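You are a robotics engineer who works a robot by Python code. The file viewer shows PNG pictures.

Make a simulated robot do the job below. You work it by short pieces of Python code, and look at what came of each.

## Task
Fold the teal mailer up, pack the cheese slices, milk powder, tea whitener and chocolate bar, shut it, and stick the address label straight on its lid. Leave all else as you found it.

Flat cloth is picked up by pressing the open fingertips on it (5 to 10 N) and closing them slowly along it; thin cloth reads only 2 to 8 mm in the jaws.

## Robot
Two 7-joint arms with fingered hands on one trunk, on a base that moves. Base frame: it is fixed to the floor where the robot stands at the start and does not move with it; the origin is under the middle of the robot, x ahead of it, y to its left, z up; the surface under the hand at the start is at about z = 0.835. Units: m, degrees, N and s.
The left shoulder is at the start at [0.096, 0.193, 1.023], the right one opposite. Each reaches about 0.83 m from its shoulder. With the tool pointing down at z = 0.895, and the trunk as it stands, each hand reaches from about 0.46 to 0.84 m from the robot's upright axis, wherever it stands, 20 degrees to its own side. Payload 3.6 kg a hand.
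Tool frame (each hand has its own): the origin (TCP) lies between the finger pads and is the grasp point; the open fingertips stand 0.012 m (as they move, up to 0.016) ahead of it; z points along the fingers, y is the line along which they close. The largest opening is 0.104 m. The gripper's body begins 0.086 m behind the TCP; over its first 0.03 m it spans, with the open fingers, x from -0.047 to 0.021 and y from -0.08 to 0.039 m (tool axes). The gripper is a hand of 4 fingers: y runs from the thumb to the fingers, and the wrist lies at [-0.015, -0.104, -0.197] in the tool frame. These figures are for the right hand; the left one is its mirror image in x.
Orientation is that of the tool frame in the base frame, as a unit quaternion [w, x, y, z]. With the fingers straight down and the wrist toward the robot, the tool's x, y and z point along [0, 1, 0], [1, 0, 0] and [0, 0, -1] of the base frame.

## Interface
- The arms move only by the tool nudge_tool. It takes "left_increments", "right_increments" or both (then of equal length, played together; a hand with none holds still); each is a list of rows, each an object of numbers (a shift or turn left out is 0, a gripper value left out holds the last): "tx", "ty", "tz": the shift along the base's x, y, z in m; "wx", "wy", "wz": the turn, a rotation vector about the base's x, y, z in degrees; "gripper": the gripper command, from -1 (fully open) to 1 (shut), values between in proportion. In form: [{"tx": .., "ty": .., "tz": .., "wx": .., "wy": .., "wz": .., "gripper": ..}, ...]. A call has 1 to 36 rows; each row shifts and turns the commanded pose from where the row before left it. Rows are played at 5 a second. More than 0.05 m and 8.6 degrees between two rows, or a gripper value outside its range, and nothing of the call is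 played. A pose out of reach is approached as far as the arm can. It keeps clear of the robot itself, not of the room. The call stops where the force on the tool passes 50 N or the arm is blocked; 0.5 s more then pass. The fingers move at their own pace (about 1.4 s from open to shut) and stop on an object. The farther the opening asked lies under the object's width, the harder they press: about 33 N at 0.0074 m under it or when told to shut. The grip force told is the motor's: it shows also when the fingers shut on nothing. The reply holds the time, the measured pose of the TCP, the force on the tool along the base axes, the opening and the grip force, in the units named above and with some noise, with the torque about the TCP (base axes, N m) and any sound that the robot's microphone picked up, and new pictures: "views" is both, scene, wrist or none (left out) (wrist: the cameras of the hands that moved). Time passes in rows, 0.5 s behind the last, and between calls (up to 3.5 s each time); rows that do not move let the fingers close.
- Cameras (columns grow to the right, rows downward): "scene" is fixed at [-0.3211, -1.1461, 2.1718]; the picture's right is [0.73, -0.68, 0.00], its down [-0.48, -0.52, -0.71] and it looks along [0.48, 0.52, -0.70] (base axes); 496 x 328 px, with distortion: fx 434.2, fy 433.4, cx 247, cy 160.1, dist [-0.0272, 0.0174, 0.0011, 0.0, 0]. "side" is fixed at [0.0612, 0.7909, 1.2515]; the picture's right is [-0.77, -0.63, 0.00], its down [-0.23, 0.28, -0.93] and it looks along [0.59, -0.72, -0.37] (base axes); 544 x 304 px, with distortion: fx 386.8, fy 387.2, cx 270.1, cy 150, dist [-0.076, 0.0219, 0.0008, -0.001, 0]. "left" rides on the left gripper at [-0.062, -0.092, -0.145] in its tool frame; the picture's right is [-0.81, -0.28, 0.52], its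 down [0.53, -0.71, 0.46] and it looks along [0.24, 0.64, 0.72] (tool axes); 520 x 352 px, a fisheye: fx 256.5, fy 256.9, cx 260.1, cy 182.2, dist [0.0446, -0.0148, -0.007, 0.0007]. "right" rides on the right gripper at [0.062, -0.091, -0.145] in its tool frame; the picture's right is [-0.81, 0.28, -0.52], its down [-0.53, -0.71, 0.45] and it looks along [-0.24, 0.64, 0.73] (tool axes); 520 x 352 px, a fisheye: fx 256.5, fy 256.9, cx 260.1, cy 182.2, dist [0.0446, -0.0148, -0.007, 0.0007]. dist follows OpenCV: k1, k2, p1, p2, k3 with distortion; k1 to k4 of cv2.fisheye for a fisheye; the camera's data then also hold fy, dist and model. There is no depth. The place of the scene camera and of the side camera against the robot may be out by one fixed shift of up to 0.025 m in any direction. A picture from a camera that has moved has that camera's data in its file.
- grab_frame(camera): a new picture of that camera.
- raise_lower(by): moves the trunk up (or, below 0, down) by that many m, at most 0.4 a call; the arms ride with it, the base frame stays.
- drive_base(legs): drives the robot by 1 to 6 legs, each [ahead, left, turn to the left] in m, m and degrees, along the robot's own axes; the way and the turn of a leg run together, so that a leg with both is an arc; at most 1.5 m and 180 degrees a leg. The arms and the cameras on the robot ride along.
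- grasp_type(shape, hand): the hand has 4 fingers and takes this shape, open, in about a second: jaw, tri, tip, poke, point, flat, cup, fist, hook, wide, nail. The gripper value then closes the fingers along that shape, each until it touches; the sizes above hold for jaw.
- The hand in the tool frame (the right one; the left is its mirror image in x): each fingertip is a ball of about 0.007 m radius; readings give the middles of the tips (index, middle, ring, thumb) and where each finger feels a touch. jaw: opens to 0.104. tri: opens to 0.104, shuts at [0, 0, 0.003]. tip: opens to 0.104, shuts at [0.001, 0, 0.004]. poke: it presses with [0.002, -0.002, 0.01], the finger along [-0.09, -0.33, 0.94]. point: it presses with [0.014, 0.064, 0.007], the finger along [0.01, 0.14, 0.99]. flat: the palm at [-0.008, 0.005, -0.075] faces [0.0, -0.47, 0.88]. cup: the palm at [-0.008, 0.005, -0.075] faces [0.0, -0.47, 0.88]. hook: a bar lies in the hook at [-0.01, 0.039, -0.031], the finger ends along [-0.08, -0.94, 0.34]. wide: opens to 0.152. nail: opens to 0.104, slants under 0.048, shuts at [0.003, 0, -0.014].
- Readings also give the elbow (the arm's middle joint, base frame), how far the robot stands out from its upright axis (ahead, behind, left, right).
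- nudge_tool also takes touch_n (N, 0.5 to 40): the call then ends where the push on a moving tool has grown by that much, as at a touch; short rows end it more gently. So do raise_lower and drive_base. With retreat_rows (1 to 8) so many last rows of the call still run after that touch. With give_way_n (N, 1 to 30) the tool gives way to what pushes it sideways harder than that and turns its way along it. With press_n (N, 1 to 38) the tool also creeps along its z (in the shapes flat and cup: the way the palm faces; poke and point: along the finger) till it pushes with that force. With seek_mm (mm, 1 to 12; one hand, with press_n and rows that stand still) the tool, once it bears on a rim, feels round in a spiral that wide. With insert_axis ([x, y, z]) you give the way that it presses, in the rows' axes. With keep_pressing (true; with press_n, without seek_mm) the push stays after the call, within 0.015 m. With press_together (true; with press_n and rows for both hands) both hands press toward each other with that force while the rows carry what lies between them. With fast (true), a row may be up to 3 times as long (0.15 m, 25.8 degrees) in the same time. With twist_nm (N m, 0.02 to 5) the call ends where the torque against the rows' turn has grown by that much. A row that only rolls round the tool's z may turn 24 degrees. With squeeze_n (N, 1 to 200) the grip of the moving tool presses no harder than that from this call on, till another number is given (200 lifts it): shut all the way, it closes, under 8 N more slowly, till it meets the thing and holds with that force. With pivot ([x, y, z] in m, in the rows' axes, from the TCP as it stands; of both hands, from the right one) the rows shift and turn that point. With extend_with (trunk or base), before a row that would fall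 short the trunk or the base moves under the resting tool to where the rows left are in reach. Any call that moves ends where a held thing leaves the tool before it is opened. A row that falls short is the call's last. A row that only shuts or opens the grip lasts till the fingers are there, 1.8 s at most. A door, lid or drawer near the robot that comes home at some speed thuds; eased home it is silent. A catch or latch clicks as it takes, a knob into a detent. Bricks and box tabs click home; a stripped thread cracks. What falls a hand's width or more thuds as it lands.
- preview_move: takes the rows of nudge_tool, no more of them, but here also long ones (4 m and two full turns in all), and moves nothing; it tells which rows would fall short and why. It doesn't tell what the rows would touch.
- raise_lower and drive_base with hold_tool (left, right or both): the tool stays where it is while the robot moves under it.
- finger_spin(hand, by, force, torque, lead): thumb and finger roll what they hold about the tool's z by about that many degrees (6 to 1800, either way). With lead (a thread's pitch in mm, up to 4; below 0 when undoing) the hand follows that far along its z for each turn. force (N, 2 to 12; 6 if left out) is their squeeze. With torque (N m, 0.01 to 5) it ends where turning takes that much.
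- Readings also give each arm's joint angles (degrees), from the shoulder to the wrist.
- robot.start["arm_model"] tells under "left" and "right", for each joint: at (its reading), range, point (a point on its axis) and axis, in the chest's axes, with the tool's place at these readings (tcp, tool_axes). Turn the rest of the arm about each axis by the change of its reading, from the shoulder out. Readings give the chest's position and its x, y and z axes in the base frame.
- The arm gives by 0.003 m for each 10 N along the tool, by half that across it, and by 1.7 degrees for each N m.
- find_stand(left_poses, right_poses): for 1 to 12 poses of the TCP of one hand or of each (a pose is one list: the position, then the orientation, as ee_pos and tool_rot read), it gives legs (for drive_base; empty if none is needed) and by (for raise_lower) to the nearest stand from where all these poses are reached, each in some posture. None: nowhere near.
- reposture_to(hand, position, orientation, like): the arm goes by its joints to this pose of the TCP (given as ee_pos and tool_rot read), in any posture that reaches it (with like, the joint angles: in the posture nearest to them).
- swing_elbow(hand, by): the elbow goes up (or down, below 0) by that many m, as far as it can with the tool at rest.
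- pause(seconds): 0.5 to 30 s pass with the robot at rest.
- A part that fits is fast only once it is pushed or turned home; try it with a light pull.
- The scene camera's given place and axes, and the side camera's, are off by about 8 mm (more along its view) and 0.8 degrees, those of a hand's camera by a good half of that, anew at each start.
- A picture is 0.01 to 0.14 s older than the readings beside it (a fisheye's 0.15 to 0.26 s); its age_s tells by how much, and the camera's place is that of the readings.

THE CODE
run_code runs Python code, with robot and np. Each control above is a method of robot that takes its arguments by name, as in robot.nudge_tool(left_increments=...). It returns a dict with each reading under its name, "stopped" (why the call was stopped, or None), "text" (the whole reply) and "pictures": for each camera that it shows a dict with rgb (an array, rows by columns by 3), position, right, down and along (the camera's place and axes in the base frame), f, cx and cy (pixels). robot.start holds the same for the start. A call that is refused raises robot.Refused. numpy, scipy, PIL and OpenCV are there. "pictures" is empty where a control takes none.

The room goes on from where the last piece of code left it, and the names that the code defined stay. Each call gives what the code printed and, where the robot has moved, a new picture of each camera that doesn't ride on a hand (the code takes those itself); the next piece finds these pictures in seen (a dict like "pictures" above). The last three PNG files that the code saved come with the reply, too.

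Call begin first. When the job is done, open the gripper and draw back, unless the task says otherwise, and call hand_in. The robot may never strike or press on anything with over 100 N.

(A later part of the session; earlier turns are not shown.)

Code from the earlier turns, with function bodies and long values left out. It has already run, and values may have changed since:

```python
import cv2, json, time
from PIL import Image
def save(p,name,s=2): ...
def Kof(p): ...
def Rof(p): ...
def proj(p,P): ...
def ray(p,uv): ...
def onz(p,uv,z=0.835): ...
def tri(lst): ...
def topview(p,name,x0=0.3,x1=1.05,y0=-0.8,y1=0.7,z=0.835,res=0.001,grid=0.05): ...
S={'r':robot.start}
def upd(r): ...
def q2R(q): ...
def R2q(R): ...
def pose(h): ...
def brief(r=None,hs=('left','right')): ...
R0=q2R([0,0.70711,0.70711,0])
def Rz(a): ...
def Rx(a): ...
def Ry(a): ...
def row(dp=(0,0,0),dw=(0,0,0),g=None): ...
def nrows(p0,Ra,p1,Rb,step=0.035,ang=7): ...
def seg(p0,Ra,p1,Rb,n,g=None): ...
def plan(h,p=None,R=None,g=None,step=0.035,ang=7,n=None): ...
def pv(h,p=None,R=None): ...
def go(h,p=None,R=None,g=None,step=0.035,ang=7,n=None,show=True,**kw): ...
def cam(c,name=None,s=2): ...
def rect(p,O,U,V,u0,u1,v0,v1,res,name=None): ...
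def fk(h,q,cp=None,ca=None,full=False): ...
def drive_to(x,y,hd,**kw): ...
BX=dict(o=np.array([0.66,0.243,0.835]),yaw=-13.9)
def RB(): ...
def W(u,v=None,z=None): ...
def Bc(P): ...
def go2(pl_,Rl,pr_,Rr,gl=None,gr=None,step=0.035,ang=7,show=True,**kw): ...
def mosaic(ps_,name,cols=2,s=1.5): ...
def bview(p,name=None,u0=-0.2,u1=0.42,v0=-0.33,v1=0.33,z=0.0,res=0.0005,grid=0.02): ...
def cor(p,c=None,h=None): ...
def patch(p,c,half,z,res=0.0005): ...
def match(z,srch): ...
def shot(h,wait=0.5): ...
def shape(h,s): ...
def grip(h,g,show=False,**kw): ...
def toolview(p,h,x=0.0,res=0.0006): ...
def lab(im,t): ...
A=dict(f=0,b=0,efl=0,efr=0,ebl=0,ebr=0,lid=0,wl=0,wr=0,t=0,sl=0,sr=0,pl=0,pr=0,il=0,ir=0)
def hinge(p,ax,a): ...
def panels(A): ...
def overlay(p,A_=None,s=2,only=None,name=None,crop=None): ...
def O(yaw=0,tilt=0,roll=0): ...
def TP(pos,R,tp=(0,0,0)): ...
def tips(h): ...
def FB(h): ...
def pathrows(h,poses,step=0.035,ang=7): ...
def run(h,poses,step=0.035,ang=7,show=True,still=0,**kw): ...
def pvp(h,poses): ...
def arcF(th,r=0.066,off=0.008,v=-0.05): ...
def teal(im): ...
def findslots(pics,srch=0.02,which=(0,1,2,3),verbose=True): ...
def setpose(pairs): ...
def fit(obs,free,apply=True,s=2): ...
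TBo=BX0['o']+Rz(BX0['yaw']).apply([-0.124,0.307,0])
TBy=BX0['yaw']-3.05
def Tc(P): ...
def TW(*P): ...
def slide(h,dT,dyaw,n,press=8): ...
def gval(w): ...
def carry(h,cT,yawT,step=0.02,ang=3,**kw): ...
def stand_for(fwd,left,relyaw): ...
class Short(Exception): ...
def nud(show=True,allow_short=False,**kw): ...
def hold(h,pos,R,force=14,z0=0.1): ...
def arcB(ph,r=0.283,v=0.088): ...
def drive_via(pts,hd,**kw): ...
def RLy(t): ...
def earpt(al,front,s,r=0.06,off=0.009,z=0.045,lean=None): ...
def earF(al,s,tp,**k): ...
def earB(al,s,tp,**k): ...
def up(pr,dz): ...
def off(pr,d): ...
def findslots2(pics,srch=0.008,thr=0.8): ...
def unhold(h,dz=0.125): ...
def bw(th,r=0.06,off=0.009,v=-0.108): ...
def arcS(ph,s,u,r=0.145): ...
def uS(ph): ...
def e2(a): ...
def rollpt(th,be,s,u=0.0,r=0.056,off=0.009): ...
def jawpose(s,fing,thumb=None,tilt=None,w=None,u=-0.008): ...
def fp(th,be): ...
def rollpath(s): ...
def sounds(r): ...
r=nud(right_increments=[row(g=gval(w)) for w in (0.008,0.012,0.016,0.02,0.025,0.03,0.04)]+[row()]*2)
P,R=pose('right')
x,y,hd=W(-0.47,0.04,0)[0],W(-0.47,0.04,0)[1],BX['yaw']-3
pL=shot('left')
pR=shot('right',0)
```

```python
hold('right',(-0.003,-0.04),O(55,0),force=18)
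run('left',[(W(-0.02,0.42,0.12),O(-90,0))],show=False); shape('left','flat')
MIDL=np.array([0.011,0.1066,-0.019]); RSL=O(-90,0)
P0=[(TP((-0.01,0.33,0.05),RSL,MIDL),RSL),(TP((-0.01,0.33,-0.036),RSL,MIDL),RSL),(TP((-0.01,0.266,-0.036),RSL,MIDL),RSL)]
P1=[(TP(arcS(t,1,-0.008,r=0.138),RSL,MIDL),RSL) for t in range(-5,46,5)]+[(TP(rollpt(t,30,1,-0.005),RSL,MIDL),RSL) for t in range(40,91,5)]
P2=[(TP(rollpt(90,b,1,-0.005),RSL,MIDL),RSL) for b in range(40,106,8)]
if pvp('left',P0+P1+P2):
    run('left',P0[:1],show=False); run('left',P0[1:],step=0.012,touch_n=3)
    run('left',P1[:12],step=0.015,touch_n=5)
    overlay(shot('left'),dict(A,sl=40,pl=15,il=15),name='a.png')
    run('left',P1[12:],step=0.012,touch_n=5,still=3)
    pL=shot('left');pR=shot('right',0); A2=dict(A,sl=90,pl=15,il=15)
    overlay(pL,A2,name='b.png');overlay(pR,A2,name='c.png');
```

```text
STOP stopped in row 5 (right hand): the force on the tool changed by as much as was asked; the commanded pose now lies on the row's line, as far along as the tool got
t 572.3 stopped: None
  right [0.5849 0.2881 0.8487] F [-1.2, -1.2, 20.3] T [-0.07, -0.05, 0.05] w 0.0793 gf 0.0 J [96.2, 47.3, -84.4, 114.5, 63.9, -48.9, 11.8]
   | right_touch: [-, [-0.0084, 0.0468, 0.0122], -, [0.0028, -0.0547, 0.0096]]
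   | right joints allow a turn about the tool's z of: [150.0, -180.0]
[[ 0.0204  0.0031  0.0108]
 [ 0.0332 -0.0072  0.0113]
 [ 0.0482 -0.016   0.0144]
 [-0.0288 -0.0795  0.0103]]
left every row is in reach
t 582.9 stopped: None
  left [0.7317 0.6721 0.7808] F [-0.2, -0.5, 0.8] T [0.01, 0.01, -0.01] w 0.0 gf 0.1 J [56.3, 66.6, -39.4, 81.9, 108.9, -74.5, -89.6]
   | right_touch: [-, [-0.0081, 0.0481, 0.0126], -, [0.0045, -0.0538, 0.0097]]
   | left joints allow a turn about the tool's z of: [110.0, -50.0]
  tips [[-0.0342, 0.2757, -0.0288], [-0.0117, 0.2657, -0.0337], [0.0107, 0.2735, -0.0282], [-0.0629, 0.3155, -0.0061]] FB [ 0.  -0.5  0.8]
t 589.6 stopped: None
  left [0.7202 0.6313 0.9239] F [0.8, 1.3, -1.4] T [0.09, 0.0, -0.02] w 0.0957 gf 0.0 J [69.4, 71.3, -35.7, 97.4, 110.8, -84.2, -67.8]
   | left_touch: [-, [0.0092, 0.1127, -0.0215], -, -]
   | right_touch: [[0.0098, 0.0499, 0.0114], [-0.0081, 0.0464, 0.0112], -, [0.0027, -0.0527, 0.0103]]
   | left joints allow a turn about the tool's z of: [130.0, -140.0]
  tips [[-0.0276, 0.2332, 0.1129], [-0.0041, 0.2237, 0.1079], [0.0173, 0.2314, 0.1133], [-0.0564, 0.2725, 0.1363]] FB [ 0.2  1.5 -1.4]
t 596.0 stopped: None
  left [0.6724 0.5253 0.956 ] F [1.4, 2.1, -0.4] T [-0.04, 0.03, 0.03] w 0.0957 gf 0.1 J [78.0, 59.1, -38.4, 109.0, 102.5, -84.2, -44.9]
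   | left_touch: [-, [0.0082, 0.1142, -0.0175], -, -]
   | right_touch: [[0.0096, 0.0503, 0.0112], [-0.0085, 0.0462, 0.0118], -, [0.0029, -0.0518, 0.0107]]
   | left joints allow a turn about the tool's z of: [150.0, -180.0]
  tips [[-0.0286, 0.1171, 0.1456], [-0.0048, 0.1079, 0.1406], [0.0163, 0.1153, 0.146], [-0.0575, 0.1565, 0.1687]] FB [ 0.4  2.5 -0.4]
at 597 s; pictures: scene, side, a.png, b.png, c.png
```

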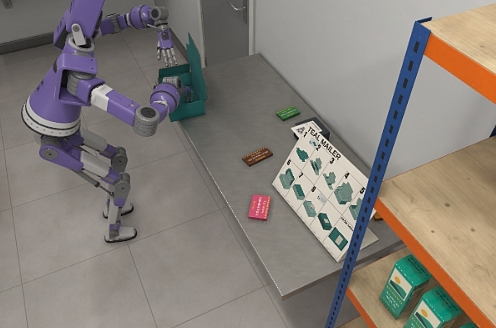

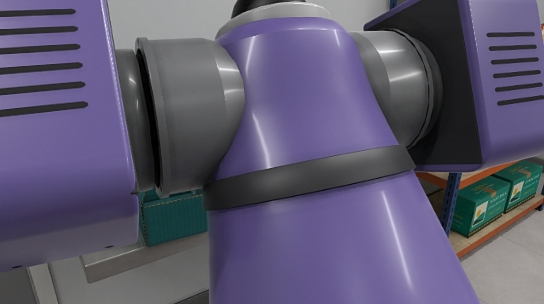

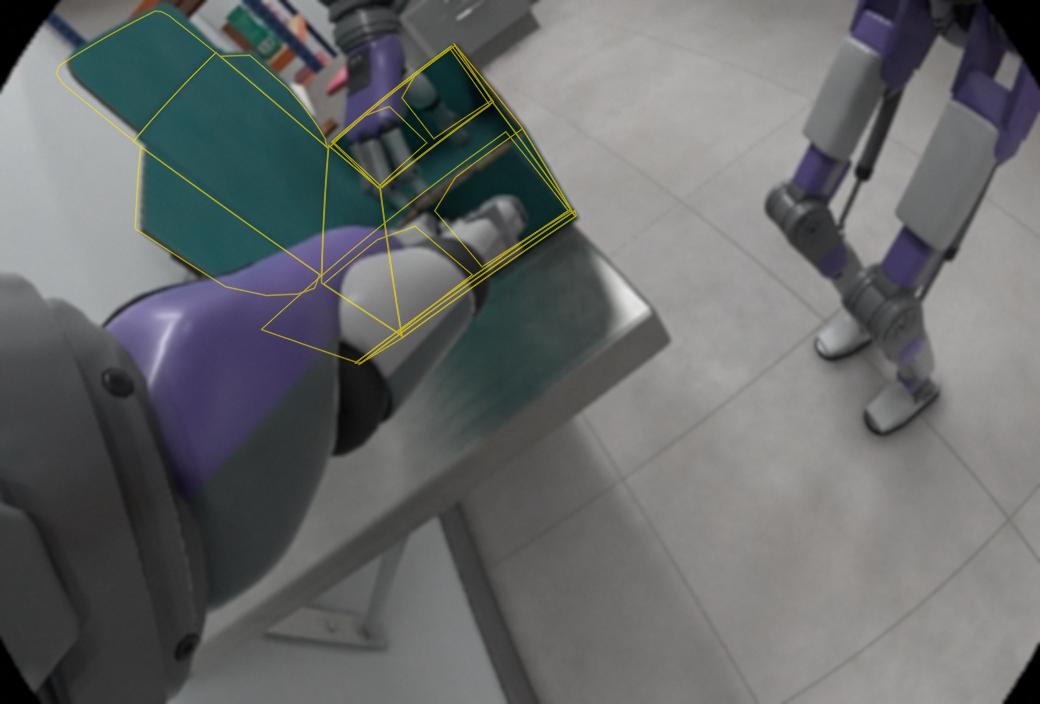

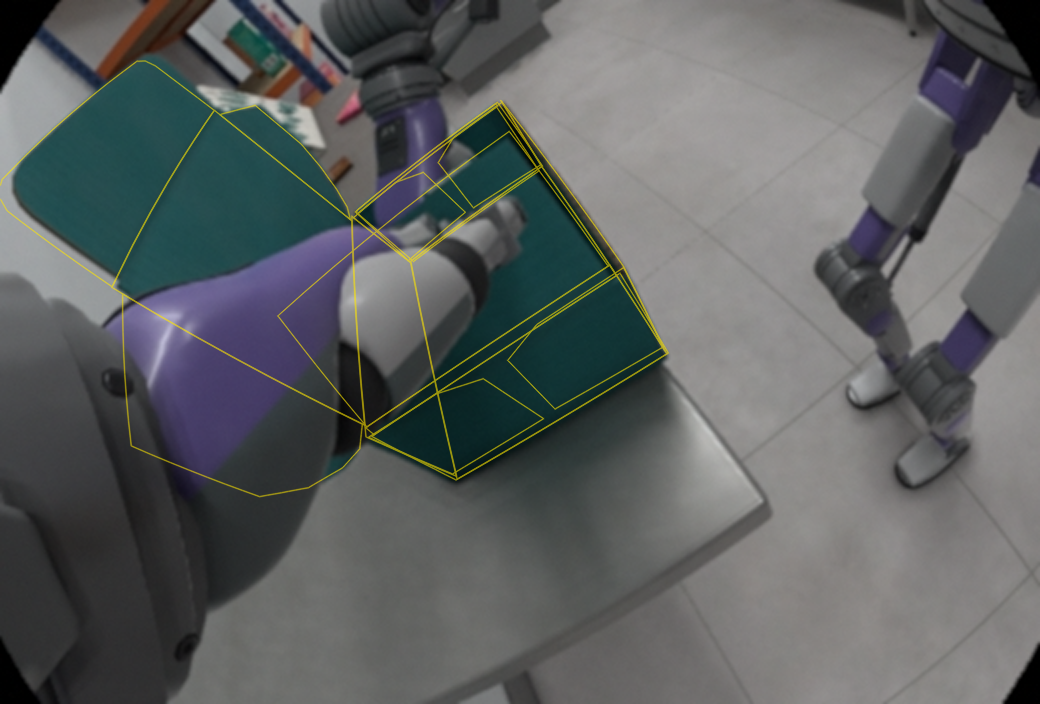

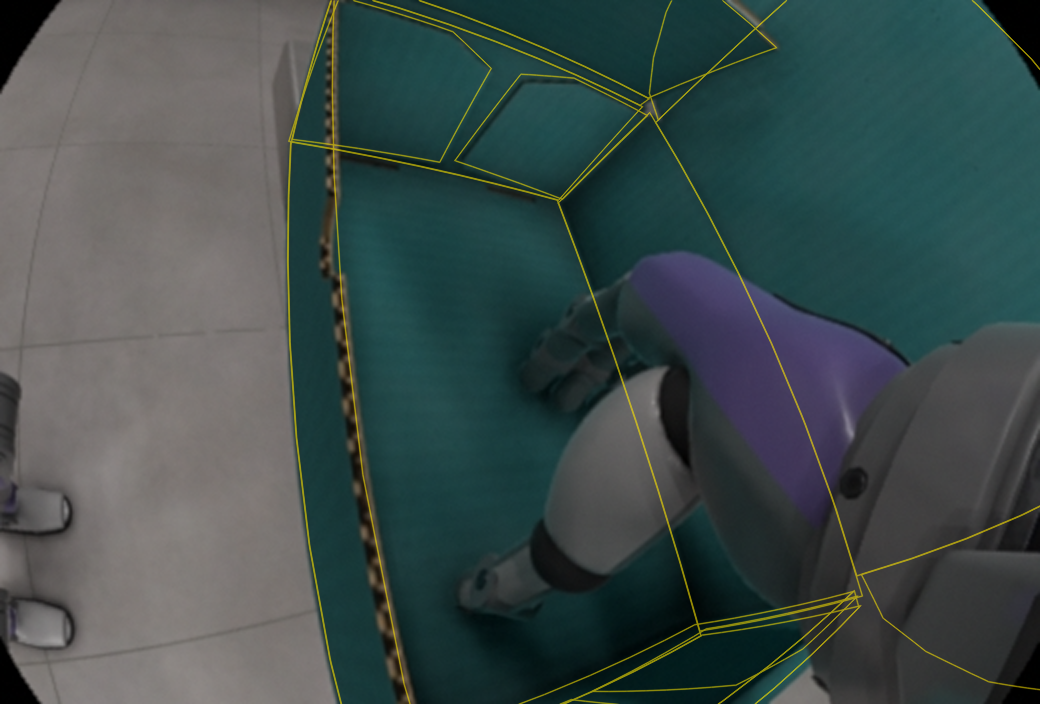

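```python
run('left',P2,step=0.01,touch_n=6,still=6)
overlay(shot('right'),dict(A,sl=90,pl=52,il=52),name='a.png')
if not S['last']['stopped'] and FB('left')[2]<5:
    run('left',[(TP(rollpt(90,b,1,-0.005),RSL,MIDL),RSL) for b in (90,70,50)]+[(TP(rollpt(t,45,1,-0.005),RSL,MIDL),RSL) for t in (80,70,60)]+[(TP((-0.005,0.21,0.16),RSL,MIDL),RSL)],step=0.015,show=False)
    shape('left','jaw'); grip('left',gval(0.065),squeeze_n=34)
    a,b,c=rollpath(1)
    if pvp('left',a+b+c):
        run('left',a[:1],show=False); run('left',a[1:],step=0.01,touch_n=6)
        run('left',b,step=0.005,touch_n=7,still=4)
        pL=shot('left');pR=shot('right',0); A2=dict(A,sl=90,pl=70,il=70)
        overlay(pL,A2,name='b.png');overlay(pR,A2,name='c.png');
```

```text
t 601.6 stopped: None
  left [0.6576 0.4866 0.8969] F [-1.4, 0.6, 1.6] T [-0.13, 0.04, -0.01] w 0.0957 gf 0.1 J [74.3, 54.3, -44.1, 109.2, 94.8, -77.2, -44.8]
   | left_touch: [-, [0.0106, 0.1054, -0.0142], -, -]
   | right_touch: [[0.0095, 0.0501, 0.0116], [-0.0082, 0.0454, 0.0103], -, [0.0033, -0.053, 0.0103]]
   | left joints allow a turn about the tool's z of: [150.0, -110.0]
  tips [[-0.0279, 0.0759, 0.0865], [-0.0046, 0.0668, 0.0829], [0.017, 0.0735, 0.0872], [-0.0565, 0.1156, 0.1094]] FB [-1.5 -0.   1.6]
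left every row is in reach
t 615.3 stopped: None
  left [0.6371 0.4222 0.9066] F [0.4, 0.2, 1.0] T [-0.07, 0.04, 0.02] w 0.0671 gf 0.1 J [65.4, 50.6, -40.0, 104.2, 111.4, -61.9, -59.1]
   | left_touch: [[-0.0053, 0.0366, 0.0103], [0.0111, 0.0391, 0.0123], -, -]
   | right_touch: [[0.01, 0.0494, 0.0112], [-0.0079, 0.0453, 0.011], -, [0.0037, -0.0536, 0.0102]]
   | left joints allow a turn about the tool's z of: [140.0, -190.0]
  tips [[-0.0141, 0.0674, 0.085], [0.0032, 0.0664, 0.0862], [0.0189, 0.0679, 0.0894], [-0.0083, 0.1403, 0.0524]] FB [0.3 0.3 1. ]
t 618.2 stopped: None
  left [0.64   0.4266 0.8832] F [0.8, -0.1, 2.4] T [-0.03, 0.03, -0.01] w 0.042 gf 0.6 J [76.1, 47.9, -50.1, 107.1, 93.0, -69.9, -42.5]
   | left_touch: [[-0.0055, 0.0243, 0.0063], -, -, [-0.0007, -0.0197, 0.0032]]
   | right_touch: [[0.0096, 0.0503, 0.0104], [-0.0081, 0.0458, 0.0114], -, [0.0024, -0.0536, 0.0106]]
   | left joints allow a turn about the tool's z of: [150.0, -180.0]
  tips [[-0.0131, 0.0816, 0.047], [0.0038, 0.0796, 0.0477], [0.0212, 0.084, 0.0512], [-0.0079, 0.1365, 0.0431]] FB [0.8 0.2 2.4]
at 619 s; pictures: scene, side, a.png, b.png, c.png
```

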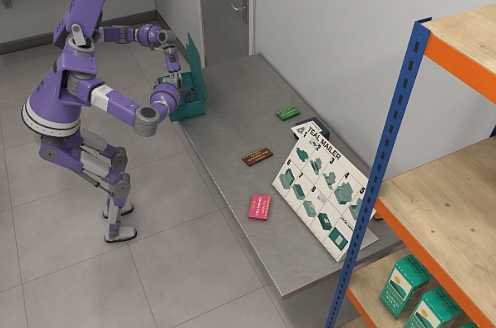

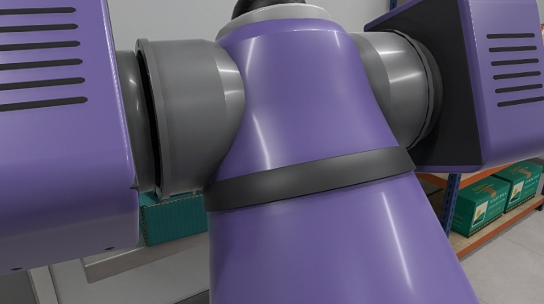

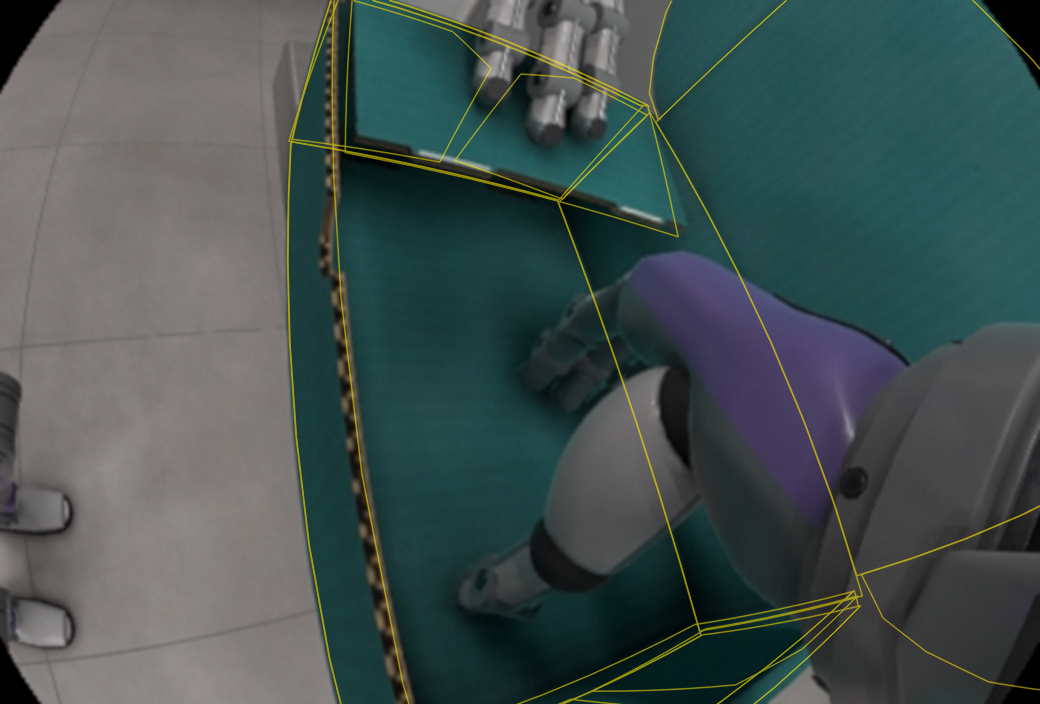

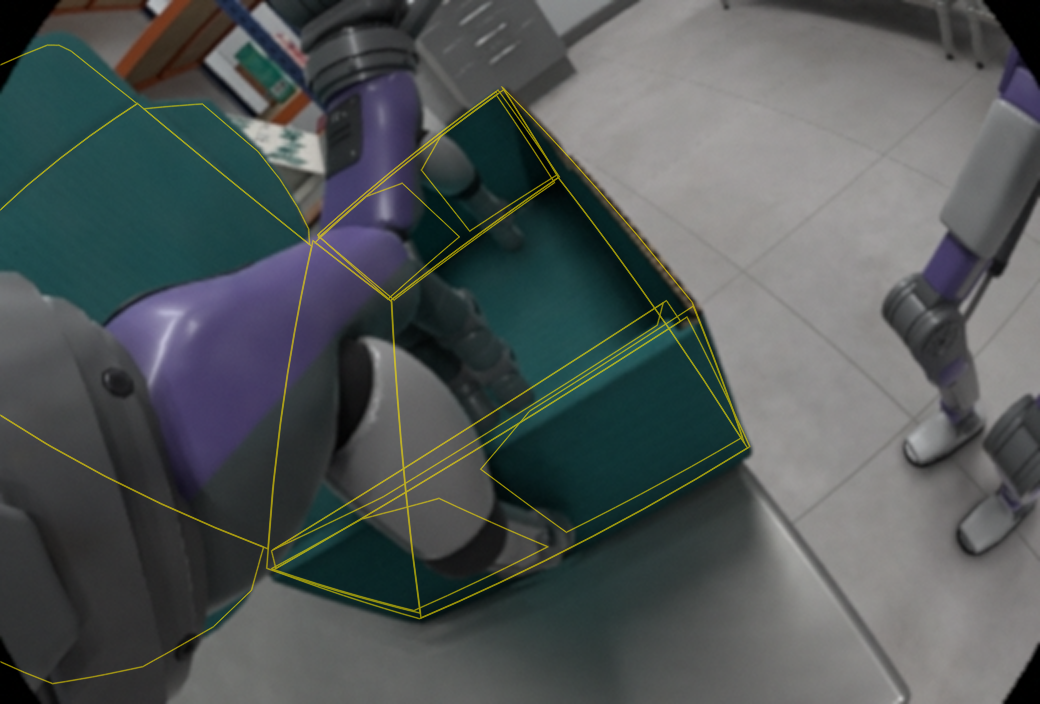

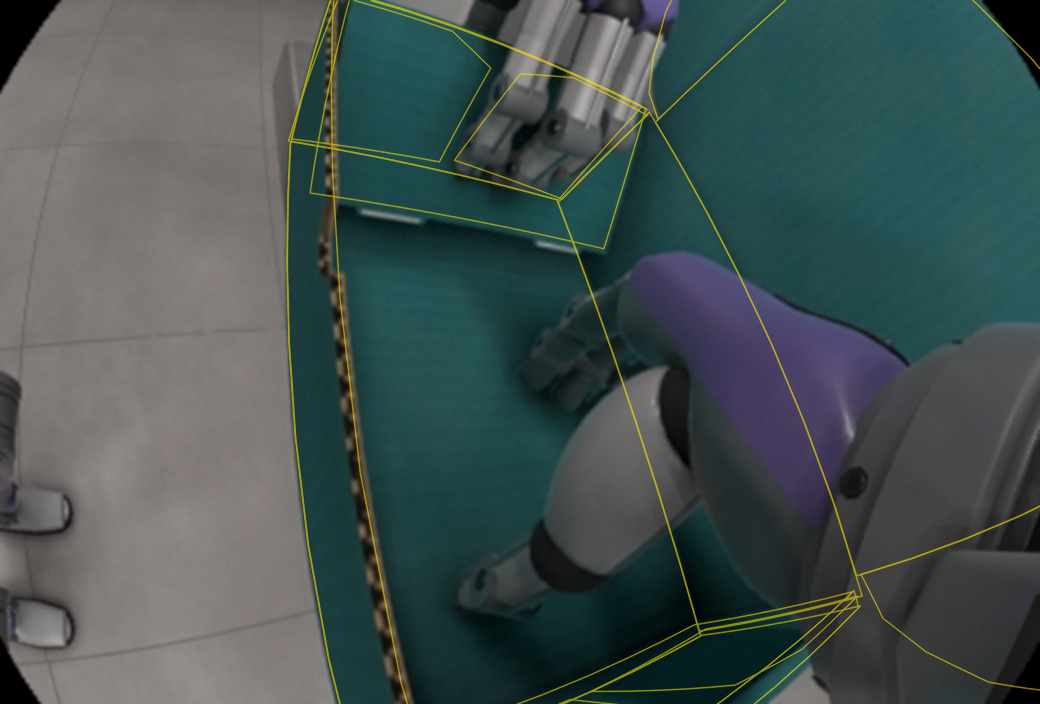

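```python
run('left',[jawpose(1,fp(90,150),(0.140,0.037)),jawpose(1,fp(90,157),(0.140,0.033))],step=0.004,touch_n=8,still=3)
P,R=pose('left'); print(Bc(P))
q=Bc(P); run('left',[(W(q[0],0.1205,q[2]),R,gval(0.024)),(W(q[0],0.123,q[2]+0.0005),R,gval(0.015)),(W(q[0],0.1245,q[2]+0.001),R,1)],step=0.003,still=8)
print(sounds(S['last']))
pL=shot('left');pR=shot('right',0); print(sounds(S['last'])); A2=dict(A,sl=90,pl=90,il=90)
overlay(pL,A2,name='b.png');overlay(pR,A2,name='c.png');
```

```text
t 620.6 stopped: None
  left [0.6403 0.4338 0.8732] F [0.7, -0.7, 1.8] T [-0.01, 0.01, 0.06] w 0.0312 gf 1.7 J [76.0, 48.1, -51.1, 107.2, 90.9, -70.5, -41.8]
   | left_touch: [[-0.0062, 0.0172, 0.0062], -, -, [0.0003, -0.014, 0.0032]]
   | right_touch: [[0.01, 0.0496, 0.0113], [-0.0082, 0.0464, 0.0107], -, [0.0028, -0.0533, 0.0112]]
   | left joints allow a turn about the tool's z of: [150.0, -110.0]
  tips [[-0.0157, 0.0939, 0.0362], [0.0015, 0.0924, 0.0369], [0.0178, 0.0943, 0.0401], [-0.0101, 0.1366, 0.0354]] FB [ 0.9 -0.4  1.8]
[-0.0097  0.1167  0.0386]
t 623.5 stopped: None
  left [0.644  0.4419 0.8717] F [-0.5, 2.9, -0.4] T [0.04, -0.03, -0.09] w 0.0117 gf 32.2 J [75.5, 49.2, -50.7, 107.3, 91.6, -70.7, -42.8]
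   | left_touch: [[-0.0007, 0.0071, 0.002], [0.0104, 0.0073, 0.0019], [0.028, 0.0077, -0.001], [0.0005, -0.0029, 0.001]]
   | right_touch: [[0.0096, 0.0508, 0.0109], [-0.0089, 0.0464, 0.0105], -, [0.0031, -0.0541, 0.0105]]
   | left joints allow a turn about the tool's z of: [150.0, -110.0]
  tips [[-0.0115, 0.1154, 0.0354], [0.0013, 0.1136, 0.0359], [0.0191, 0.1136, 0.0383], [-0.0077, 0.1332, 0.0356]] FB [-1.6  2.5 -0.4]
[]
[]
at 624 s; pictures: scene, side, b.png, c.png
```

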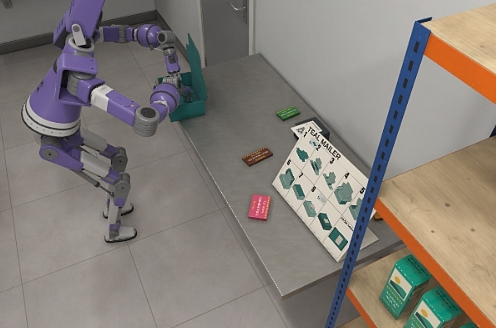

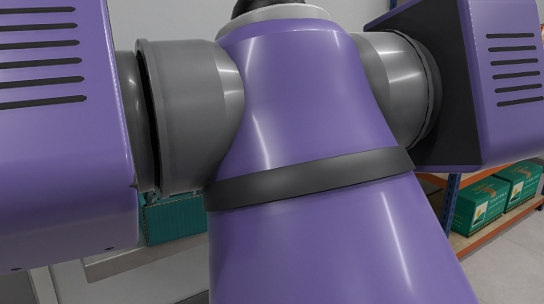

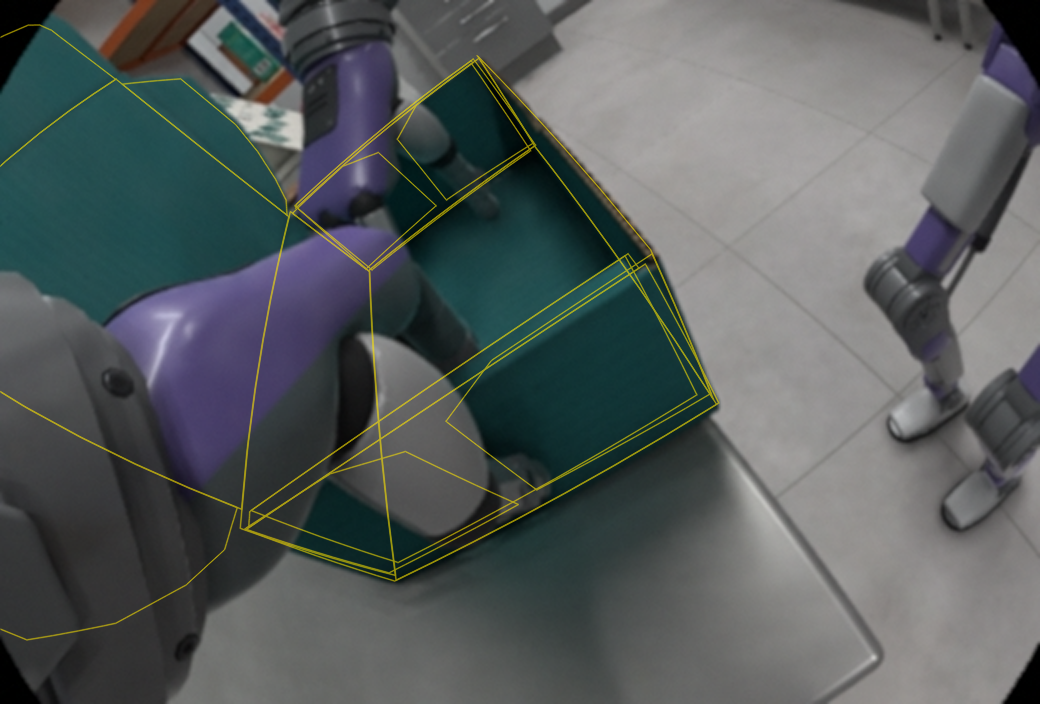

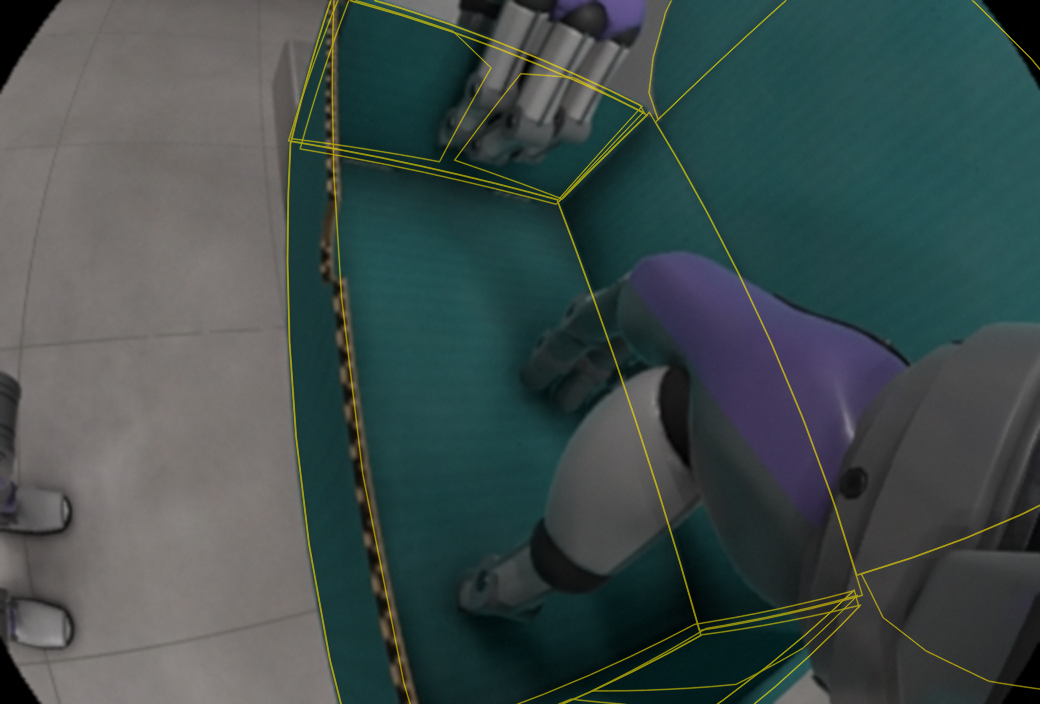

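```python
for i in range(2):
    r=upd(robot.pause(seconds=2)); print(S['left_grip_width'],S['left_finger_force'],FB('left').round(1),sounds(r))
def zoom(p,x0,x1,y0,y1,name,g=2.2,s=5): Image.fromarray(cv2.resize(np.clip(p['rgb'][y0:y1,x0:x1].astype(float)*g,0,255).astype(np.uint8),None,fx=s,fy=s,interpolation=cv2.INTER_CUBIC)).save(name)
pR=shot('right',0); zoom(pR,130,350,0,130,'a.png')
```

```text
0.0104 33.3 [-1.5  2.2 -0.1] []
0.0104 33.3 [-0.1  2.8  1. ] []
at 628 s; pictures: scene, side, a.png
```

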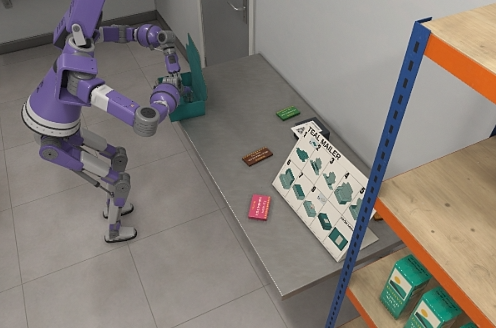

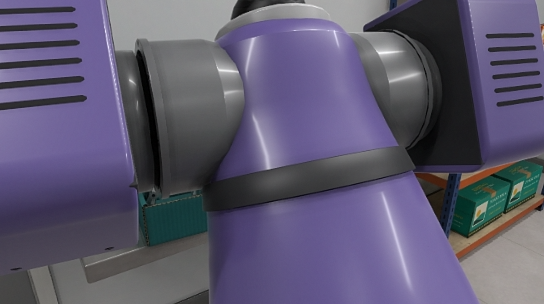

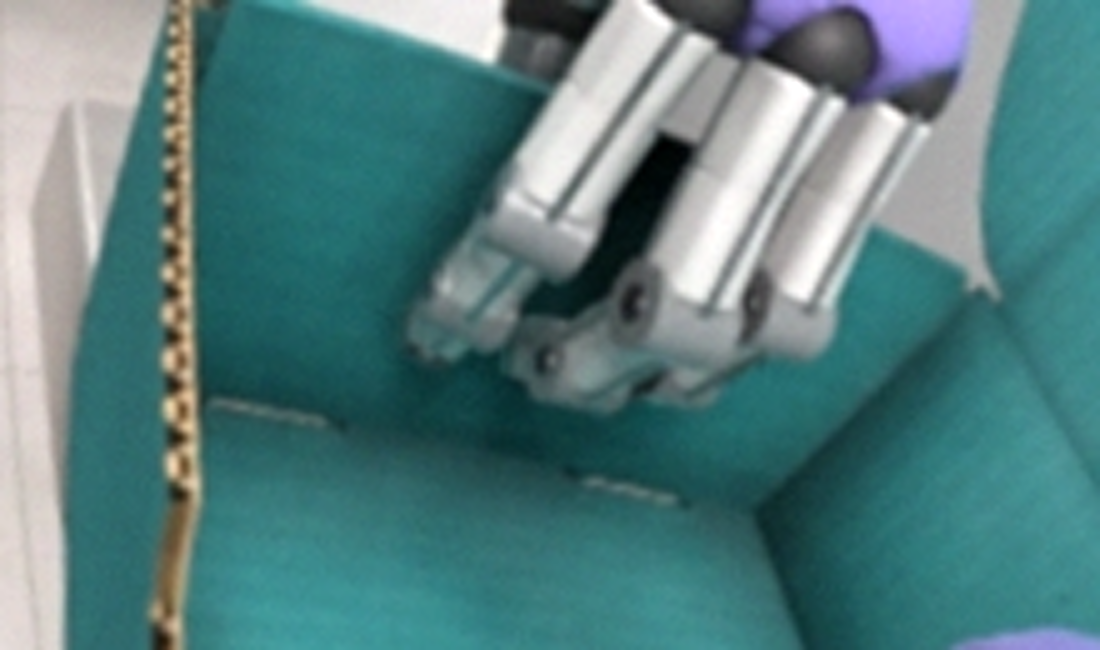

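```python
r=nud(left_increments=[row(g=gval(w)) for w in (0.008,0.012,0.016,0.02,0.025,0.03,0.04)]+[row()]*2); print(FB('left'))
pR=shot('right'); print(sounds(S['last'])); zoom(pR,130,350,0,130,'a.png')
```

```text
t 630.9 stopped: None
  left [0.644  0.4398 0.874 ] F [-0.7, 0.4, 0.5] T [-0.01, 0.02, 0.03] w 0.0395 gf 0.1 J [75.7, 49.1, -50.6, 107.3, 91.6, -70.6, -42.6]
   | right_touch: [[0.0099, 0.0511, 0.0109], [-0.0086, 0.0455, 0.0106], -, [0.0031, -0.054, 0.0105]]
   | left joints allow a turn about the tool's z of: [150.0, -110.0]
   | heard: click, click, click, click
[-0.8017  0.085   0.5   ]
[]
at 631 s; pictures: scene, side, a.png
```

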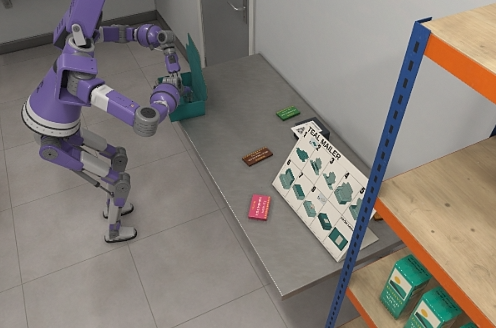

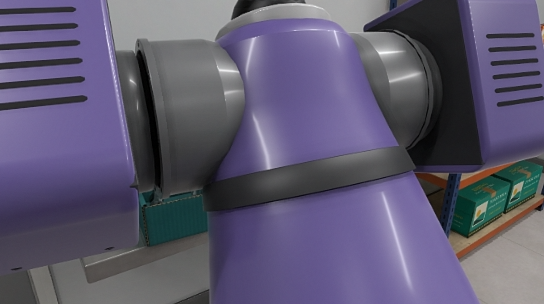

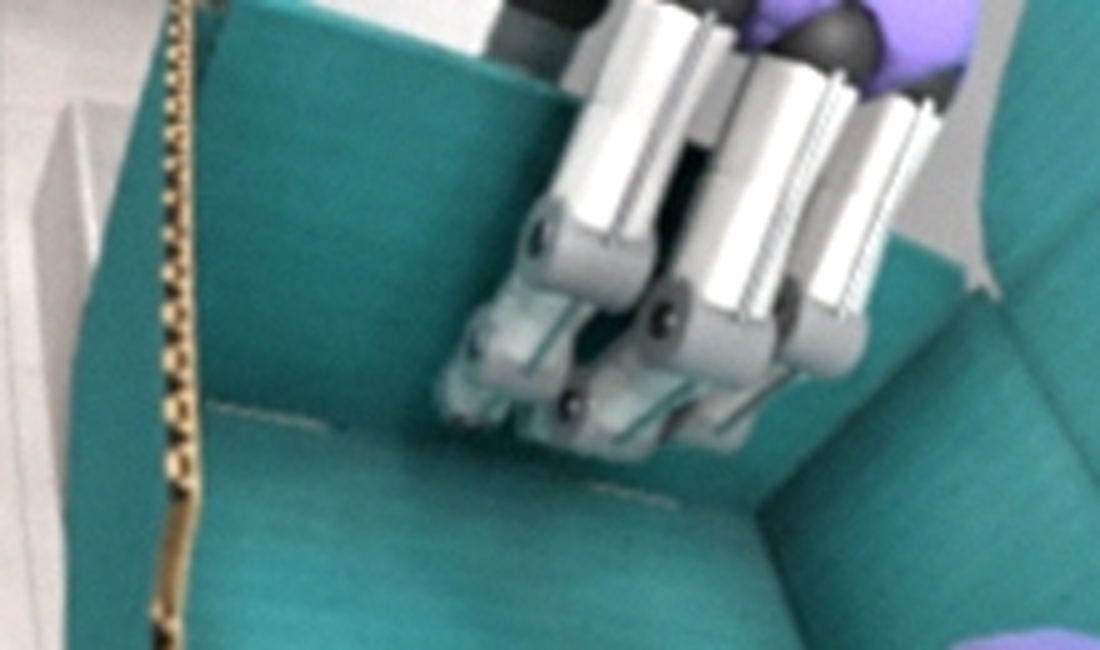

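```python
A.update(sl=90,pl=90,il=90,efl=90,ebl=90,efr=90,ebr=90,f=87,b=87,lid=1)
unhold('right',0.14); run('right',[(W(-0.05,-0.26,0.18),O(45,0))],show=False)
P,R=pose('left'); run('left',[(P+[0,0,0.012],R)],show=False)
grip('left',1,show=True,squeeze_n=16)
print(Tc(BX['o']),BX['yaw']-TBy)
carry('left',(0.105,-0.30),0,step=0.008,ang=1.5)
r=nud(left_increments=[row(g=gval(w)) for w in (0.008,0.012,0.016,0.02,0.025,0.03,0.04)]+[row()]*2)
P,R=pose('left'); run('left',[(P+[0,0,0.07],R),(W(-0.08,0.22,0.17),O(-30,0))],show=False); grip('left',-1)
go('right',W(-0.08,-0.22,0.17),O(30,0),g=-1)
pL=shot('left');pR=shot('right',0)
overlay(pL,name='b.png');overlay(pR,name='c.png');
```

```text
t 638.5 stopped: None
  left [0.644  0.438  0.8862] F [-0.3, -0.1, -0.7] T [0.01, -0.09, -0.09] w 0.0068 gf 16.4 J [77.0, 49.1, -50.0, 108.1, 92.3, -71.9, -41.1]
   | left_touch: [[-0.0059, 0.0003, 0.0026], [0.0107, 0.0008, 0.0022], [0.0285, 0.0018, 0.001], [0.0002, -0.0089, 0.0028]]
   | left joints allow a turn about the tool's z of: [150.0, -110.0]
[ 0.0585 -0.2378  0.    ] -6.74636853227323
t 641.1 stopped: None
  left [0.657  0.3718 0.8862] F [-0.4, -0.4, 0.9] T [0.0, 0.0, -0.05] w 0.0043 gf 15.7 J [81.6, 38.2, -53.2, 100.7, 83.7, -70.7, -31.7]
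   | left_touch: [[-0.0065, 0.0039, 0.0038], [0.0105, 0.0008, 0.0029], [0.0259, -0.0008, 0.0002], [-0.001, -0.0066, 0.0026]]
   | left joints allow a turn about the tool's z of: [150.0, -180.0]
t 644.5 stopped: None
  left [0.657  0.3718 0.8861] F [0.0, 0.8, 0.7] T [0.0, 0.01, 0.0] w 0.0384 gf 0.0 J [81.6, 38.3, -53.2, 100.7, 83.7, -70.7, -31.7]
   | left joints allow a turn about the tool's z of: [150.0, -180.0]
t 649.5 stopped: None
  right [0.4875 0.0632 1.0049] F [-0.6, -0.3, -0.4] T [0.04, 0.01, 0.0] w 0.0949 gf 0.1 J [107.4, 79.7, -69.5, 110.8, 97.4, -63.0, -9.8]
   | right joints allow a turn about the tool's z of: [170.0, -160.0]
at 651 s; pictures: scene, side, b.png, c.png
```

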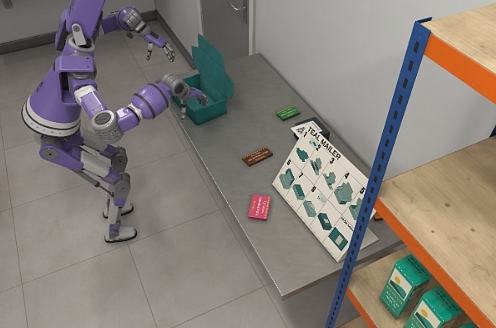

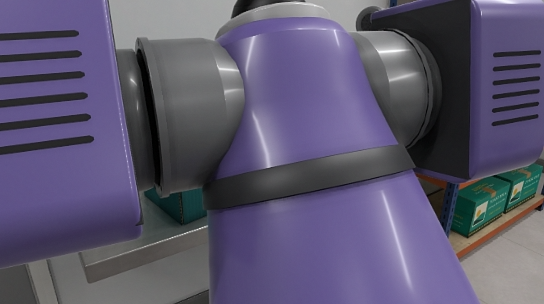

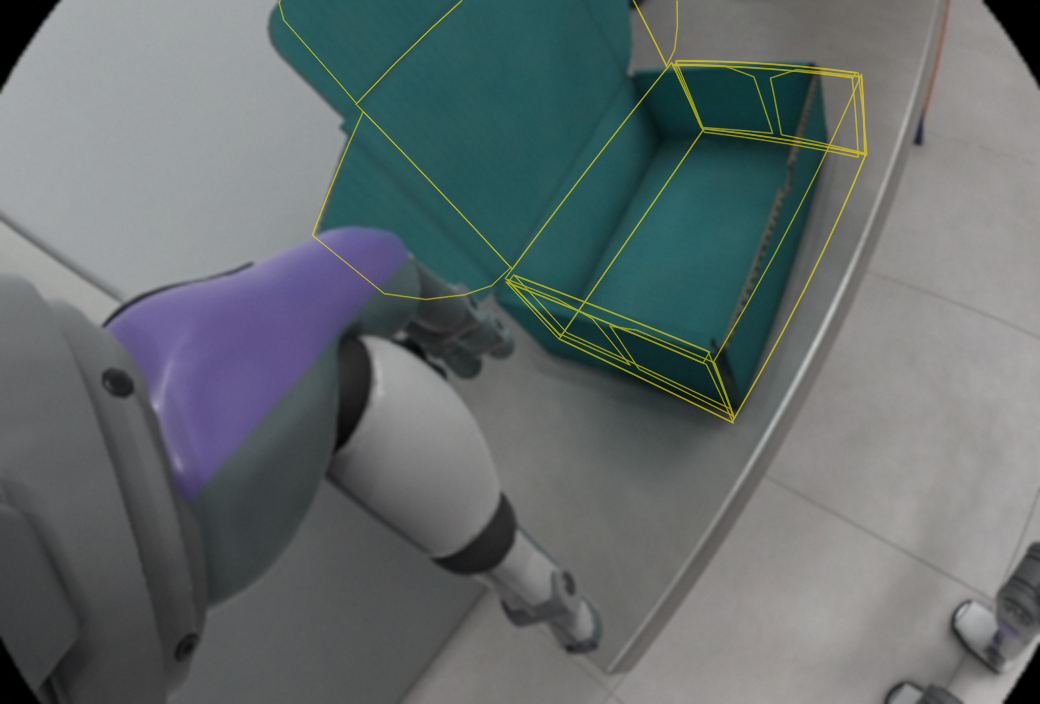

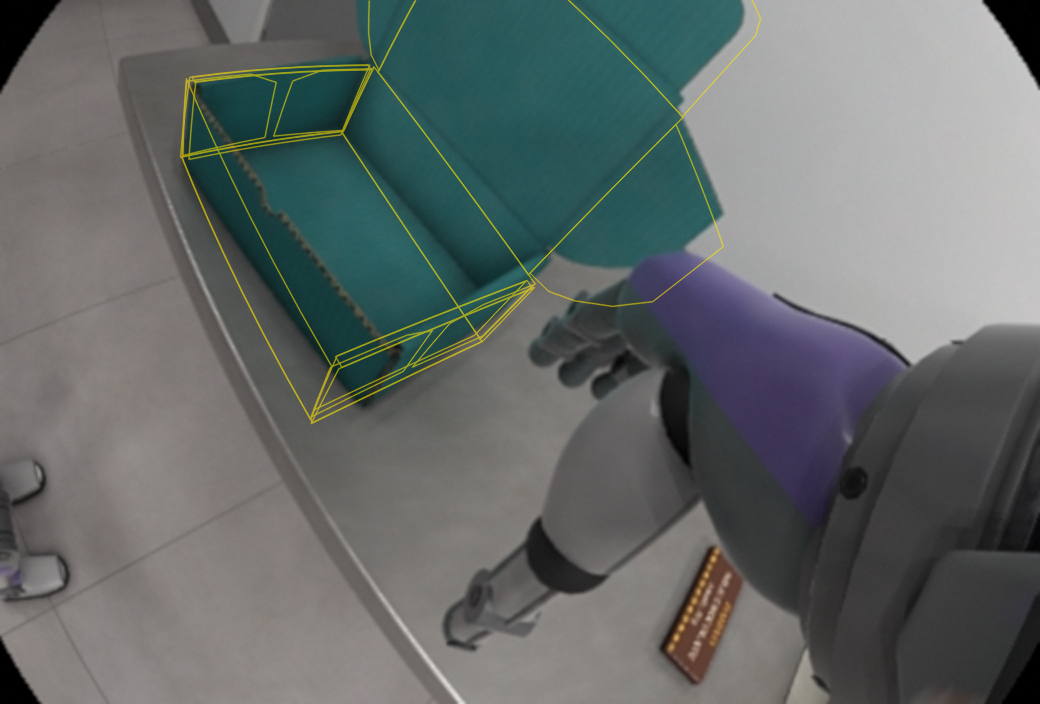

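```python
fit([(pL,'pt',(-0.083,0.130,0),None,(743,404)),(pL,'pt',(0.079,-0.120,0.002),None,(662,136)),(pL,'f',2,None,(814,65)),(pR,'pt',(-0.083,-0.130,0),None,(362,406)),(pR,'pt',(0.079,-0.120,0.002),None,(478,288)),(pR,'pt',(0.079,0.120,0.002),None,(350,132)),(pR,'wr',5,None,(722,212)),(pL,'wl',5,None,(318,230))],['u','v','yaw','f','lid'])
print(Tc(BX['o']),BX['yaw']-TBy)
overlay(pL,name='b.png');overlay(pR,name='c.png');
```

```text
{'u': np.float64(20.4), 'v': np.float64(0.8), 'yaw': np.float64(7.8), 'f': np.float64(88.2), 'lid': np.float64(5.9)} res [-2.8  1.8  1.3  0.6  0.1 -1.8  1.5  3.7  9.  10.1 -4.1 -2.   2.8  4.2 -3.6 12.1]
[ 0.1254 -0.2992  0.    ] 7.830256427182579
at 651 s; pictures: b.png, c.png
```

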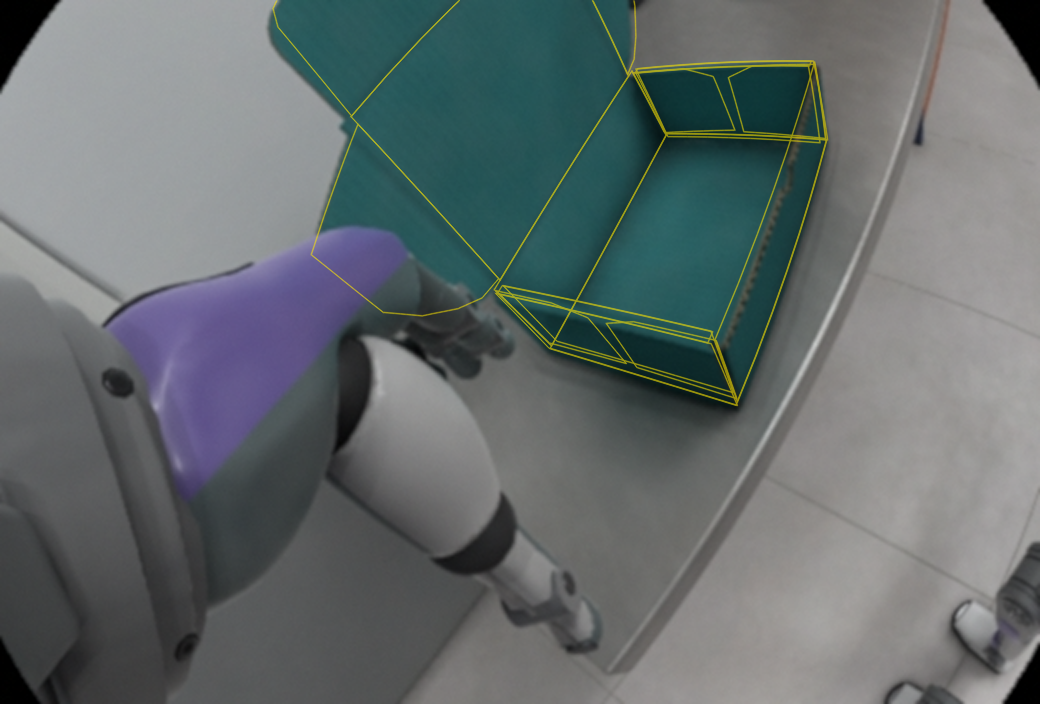

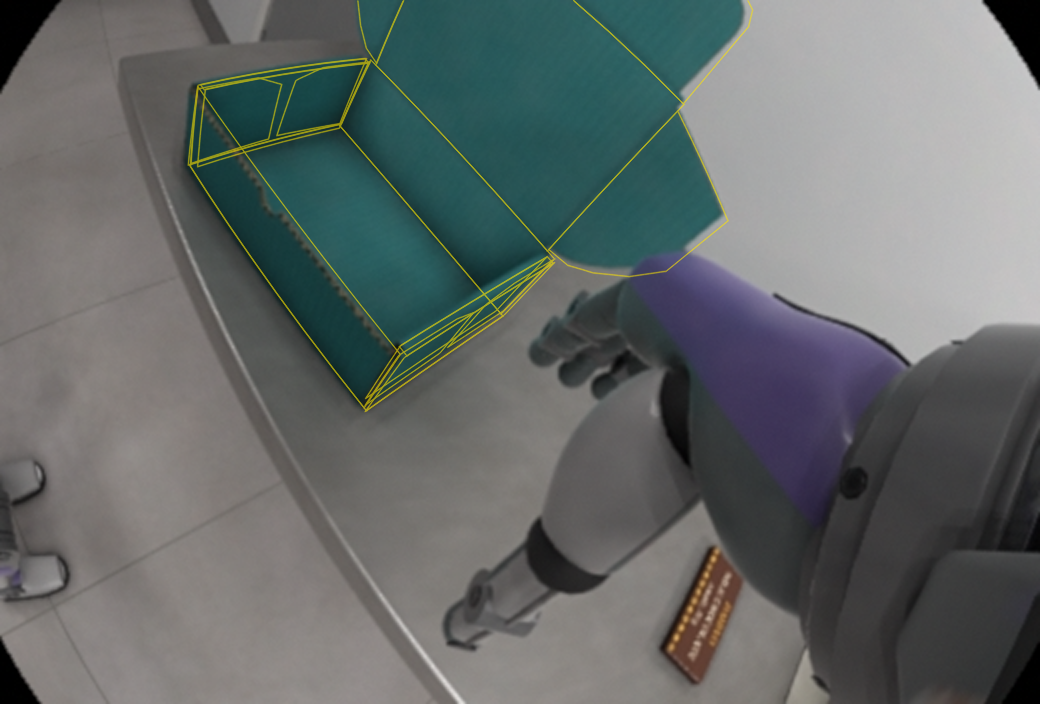

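```python
def OT(yaw=0,tilt=0,roll=0): return Rz(TBy)*Rz(yaw)*Ry(-tilt)*Rx(roll)*R0
def rob(): x,y,h=S['robot x, y, heading']; return np.r_[Tc([x,y,0.835])[:2],h-TBy]
def tipsT(h): P,R=pose(h); return Tc(P+R.apply(np.array(S[h+'_fingertips'])))
def FT(h): return Rz(TBy).inv().apply(S[h+'_wrist_force'])
def RW(f,l,z):
    x,y,h=S['robot x, y, heading']; return np.array([x,y,0])+Rz(h).apply([f,l,z])
def ORb(yaw=0,tilt=0): return Rz(S['robot x, y, heading'][2])*Rz(yaw)*Ry(-tilt)*R0
def goto(u,v,hd=0,via=(),turn_first=True,**kw):
    if turn_first and abs(TBy+hd-S['robot x, y, heading'][2])>0.7: upd(robot.drive_base(legs=[[0,0,float(TBy+hd-S['robot x, y, heading'][2])]],**kw))
    r=drive_via([TW(a,b,0)[:2] for a,b in list(via)+[(u,v)]],TBy+hd,**kw); print('rob',rob(),r['stands out']); return r
def tview(p,name=None,u0=0,u1=0.62,v0=-1.4,v1=-0.5,z=0.0,res=0.0007,grid=0.02):
    sv=dict(BX); BX.update(o=TBo,yaw=TBy)
    try: return bview(p,name,u0,u1,v0,v1,z,res,grid)
    finally: BX.update(sv)
print(rob())
go2(RW(0.42,0.24,1.05),ORb(-20,0),RW(0.42,-0.24,1.05),ORb(20,0),show=False)
r=upd(robot.raise_lower(by=0.12)); print(r['chest position'],r['trunk travel left (down, up)'])
goto(-0.42,-0.75,0)
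SV=[]
go2(TW(0.18,-0.50,0.27),OT(-25,0),TW(0.10,-0.92,0.30),OT(-10,0)); SV+=[shot('left'),shot('right',0)]
mosaic(SV,'a.png',s=1.8); tview(SV[0],'b.png'); tview(SV[1],'c.png');
```

```text
[-0.4016 -0.1461 -9.85  ]
[0.1933, 0.5435, 1.2964] [-0.513, 0.024]
[0.0009, -0.0272, -16.4] None box coords [-0.5962 -0.3713  0.0004]
rob [-0.4147 -0.7482  0.55  ] [0.499, 0.26, 0.55, 0.554]
t 665.9 stopped: None
  left [0.6391 0.0353 1.1053] F [-0.8, -0.4, 0.3] T [0.03, -0.03, -0.01] w 0.101 gf 0.1 J [75.3, 41.6, -40.7, 79.9, 63.3, -77.3, -1.4]
  right [ 0.4426 -0.3418  1.1347] F [-0.1, 0.1, -0.5] T [0.01, 0.0, -0.01] w 0.0948 gf 0.1 J [81.6, 42.8, -54.8, 110.3, 46.8, -98.5, 61.0]
   | left joints allow a turn about the tool's z of: [60.0, -130.0]
   | right joints allow a turn about the tool's z of: [140.0, -150.0]
at 668 s; pictures: scene, side, a.png, b.png, c.png
```

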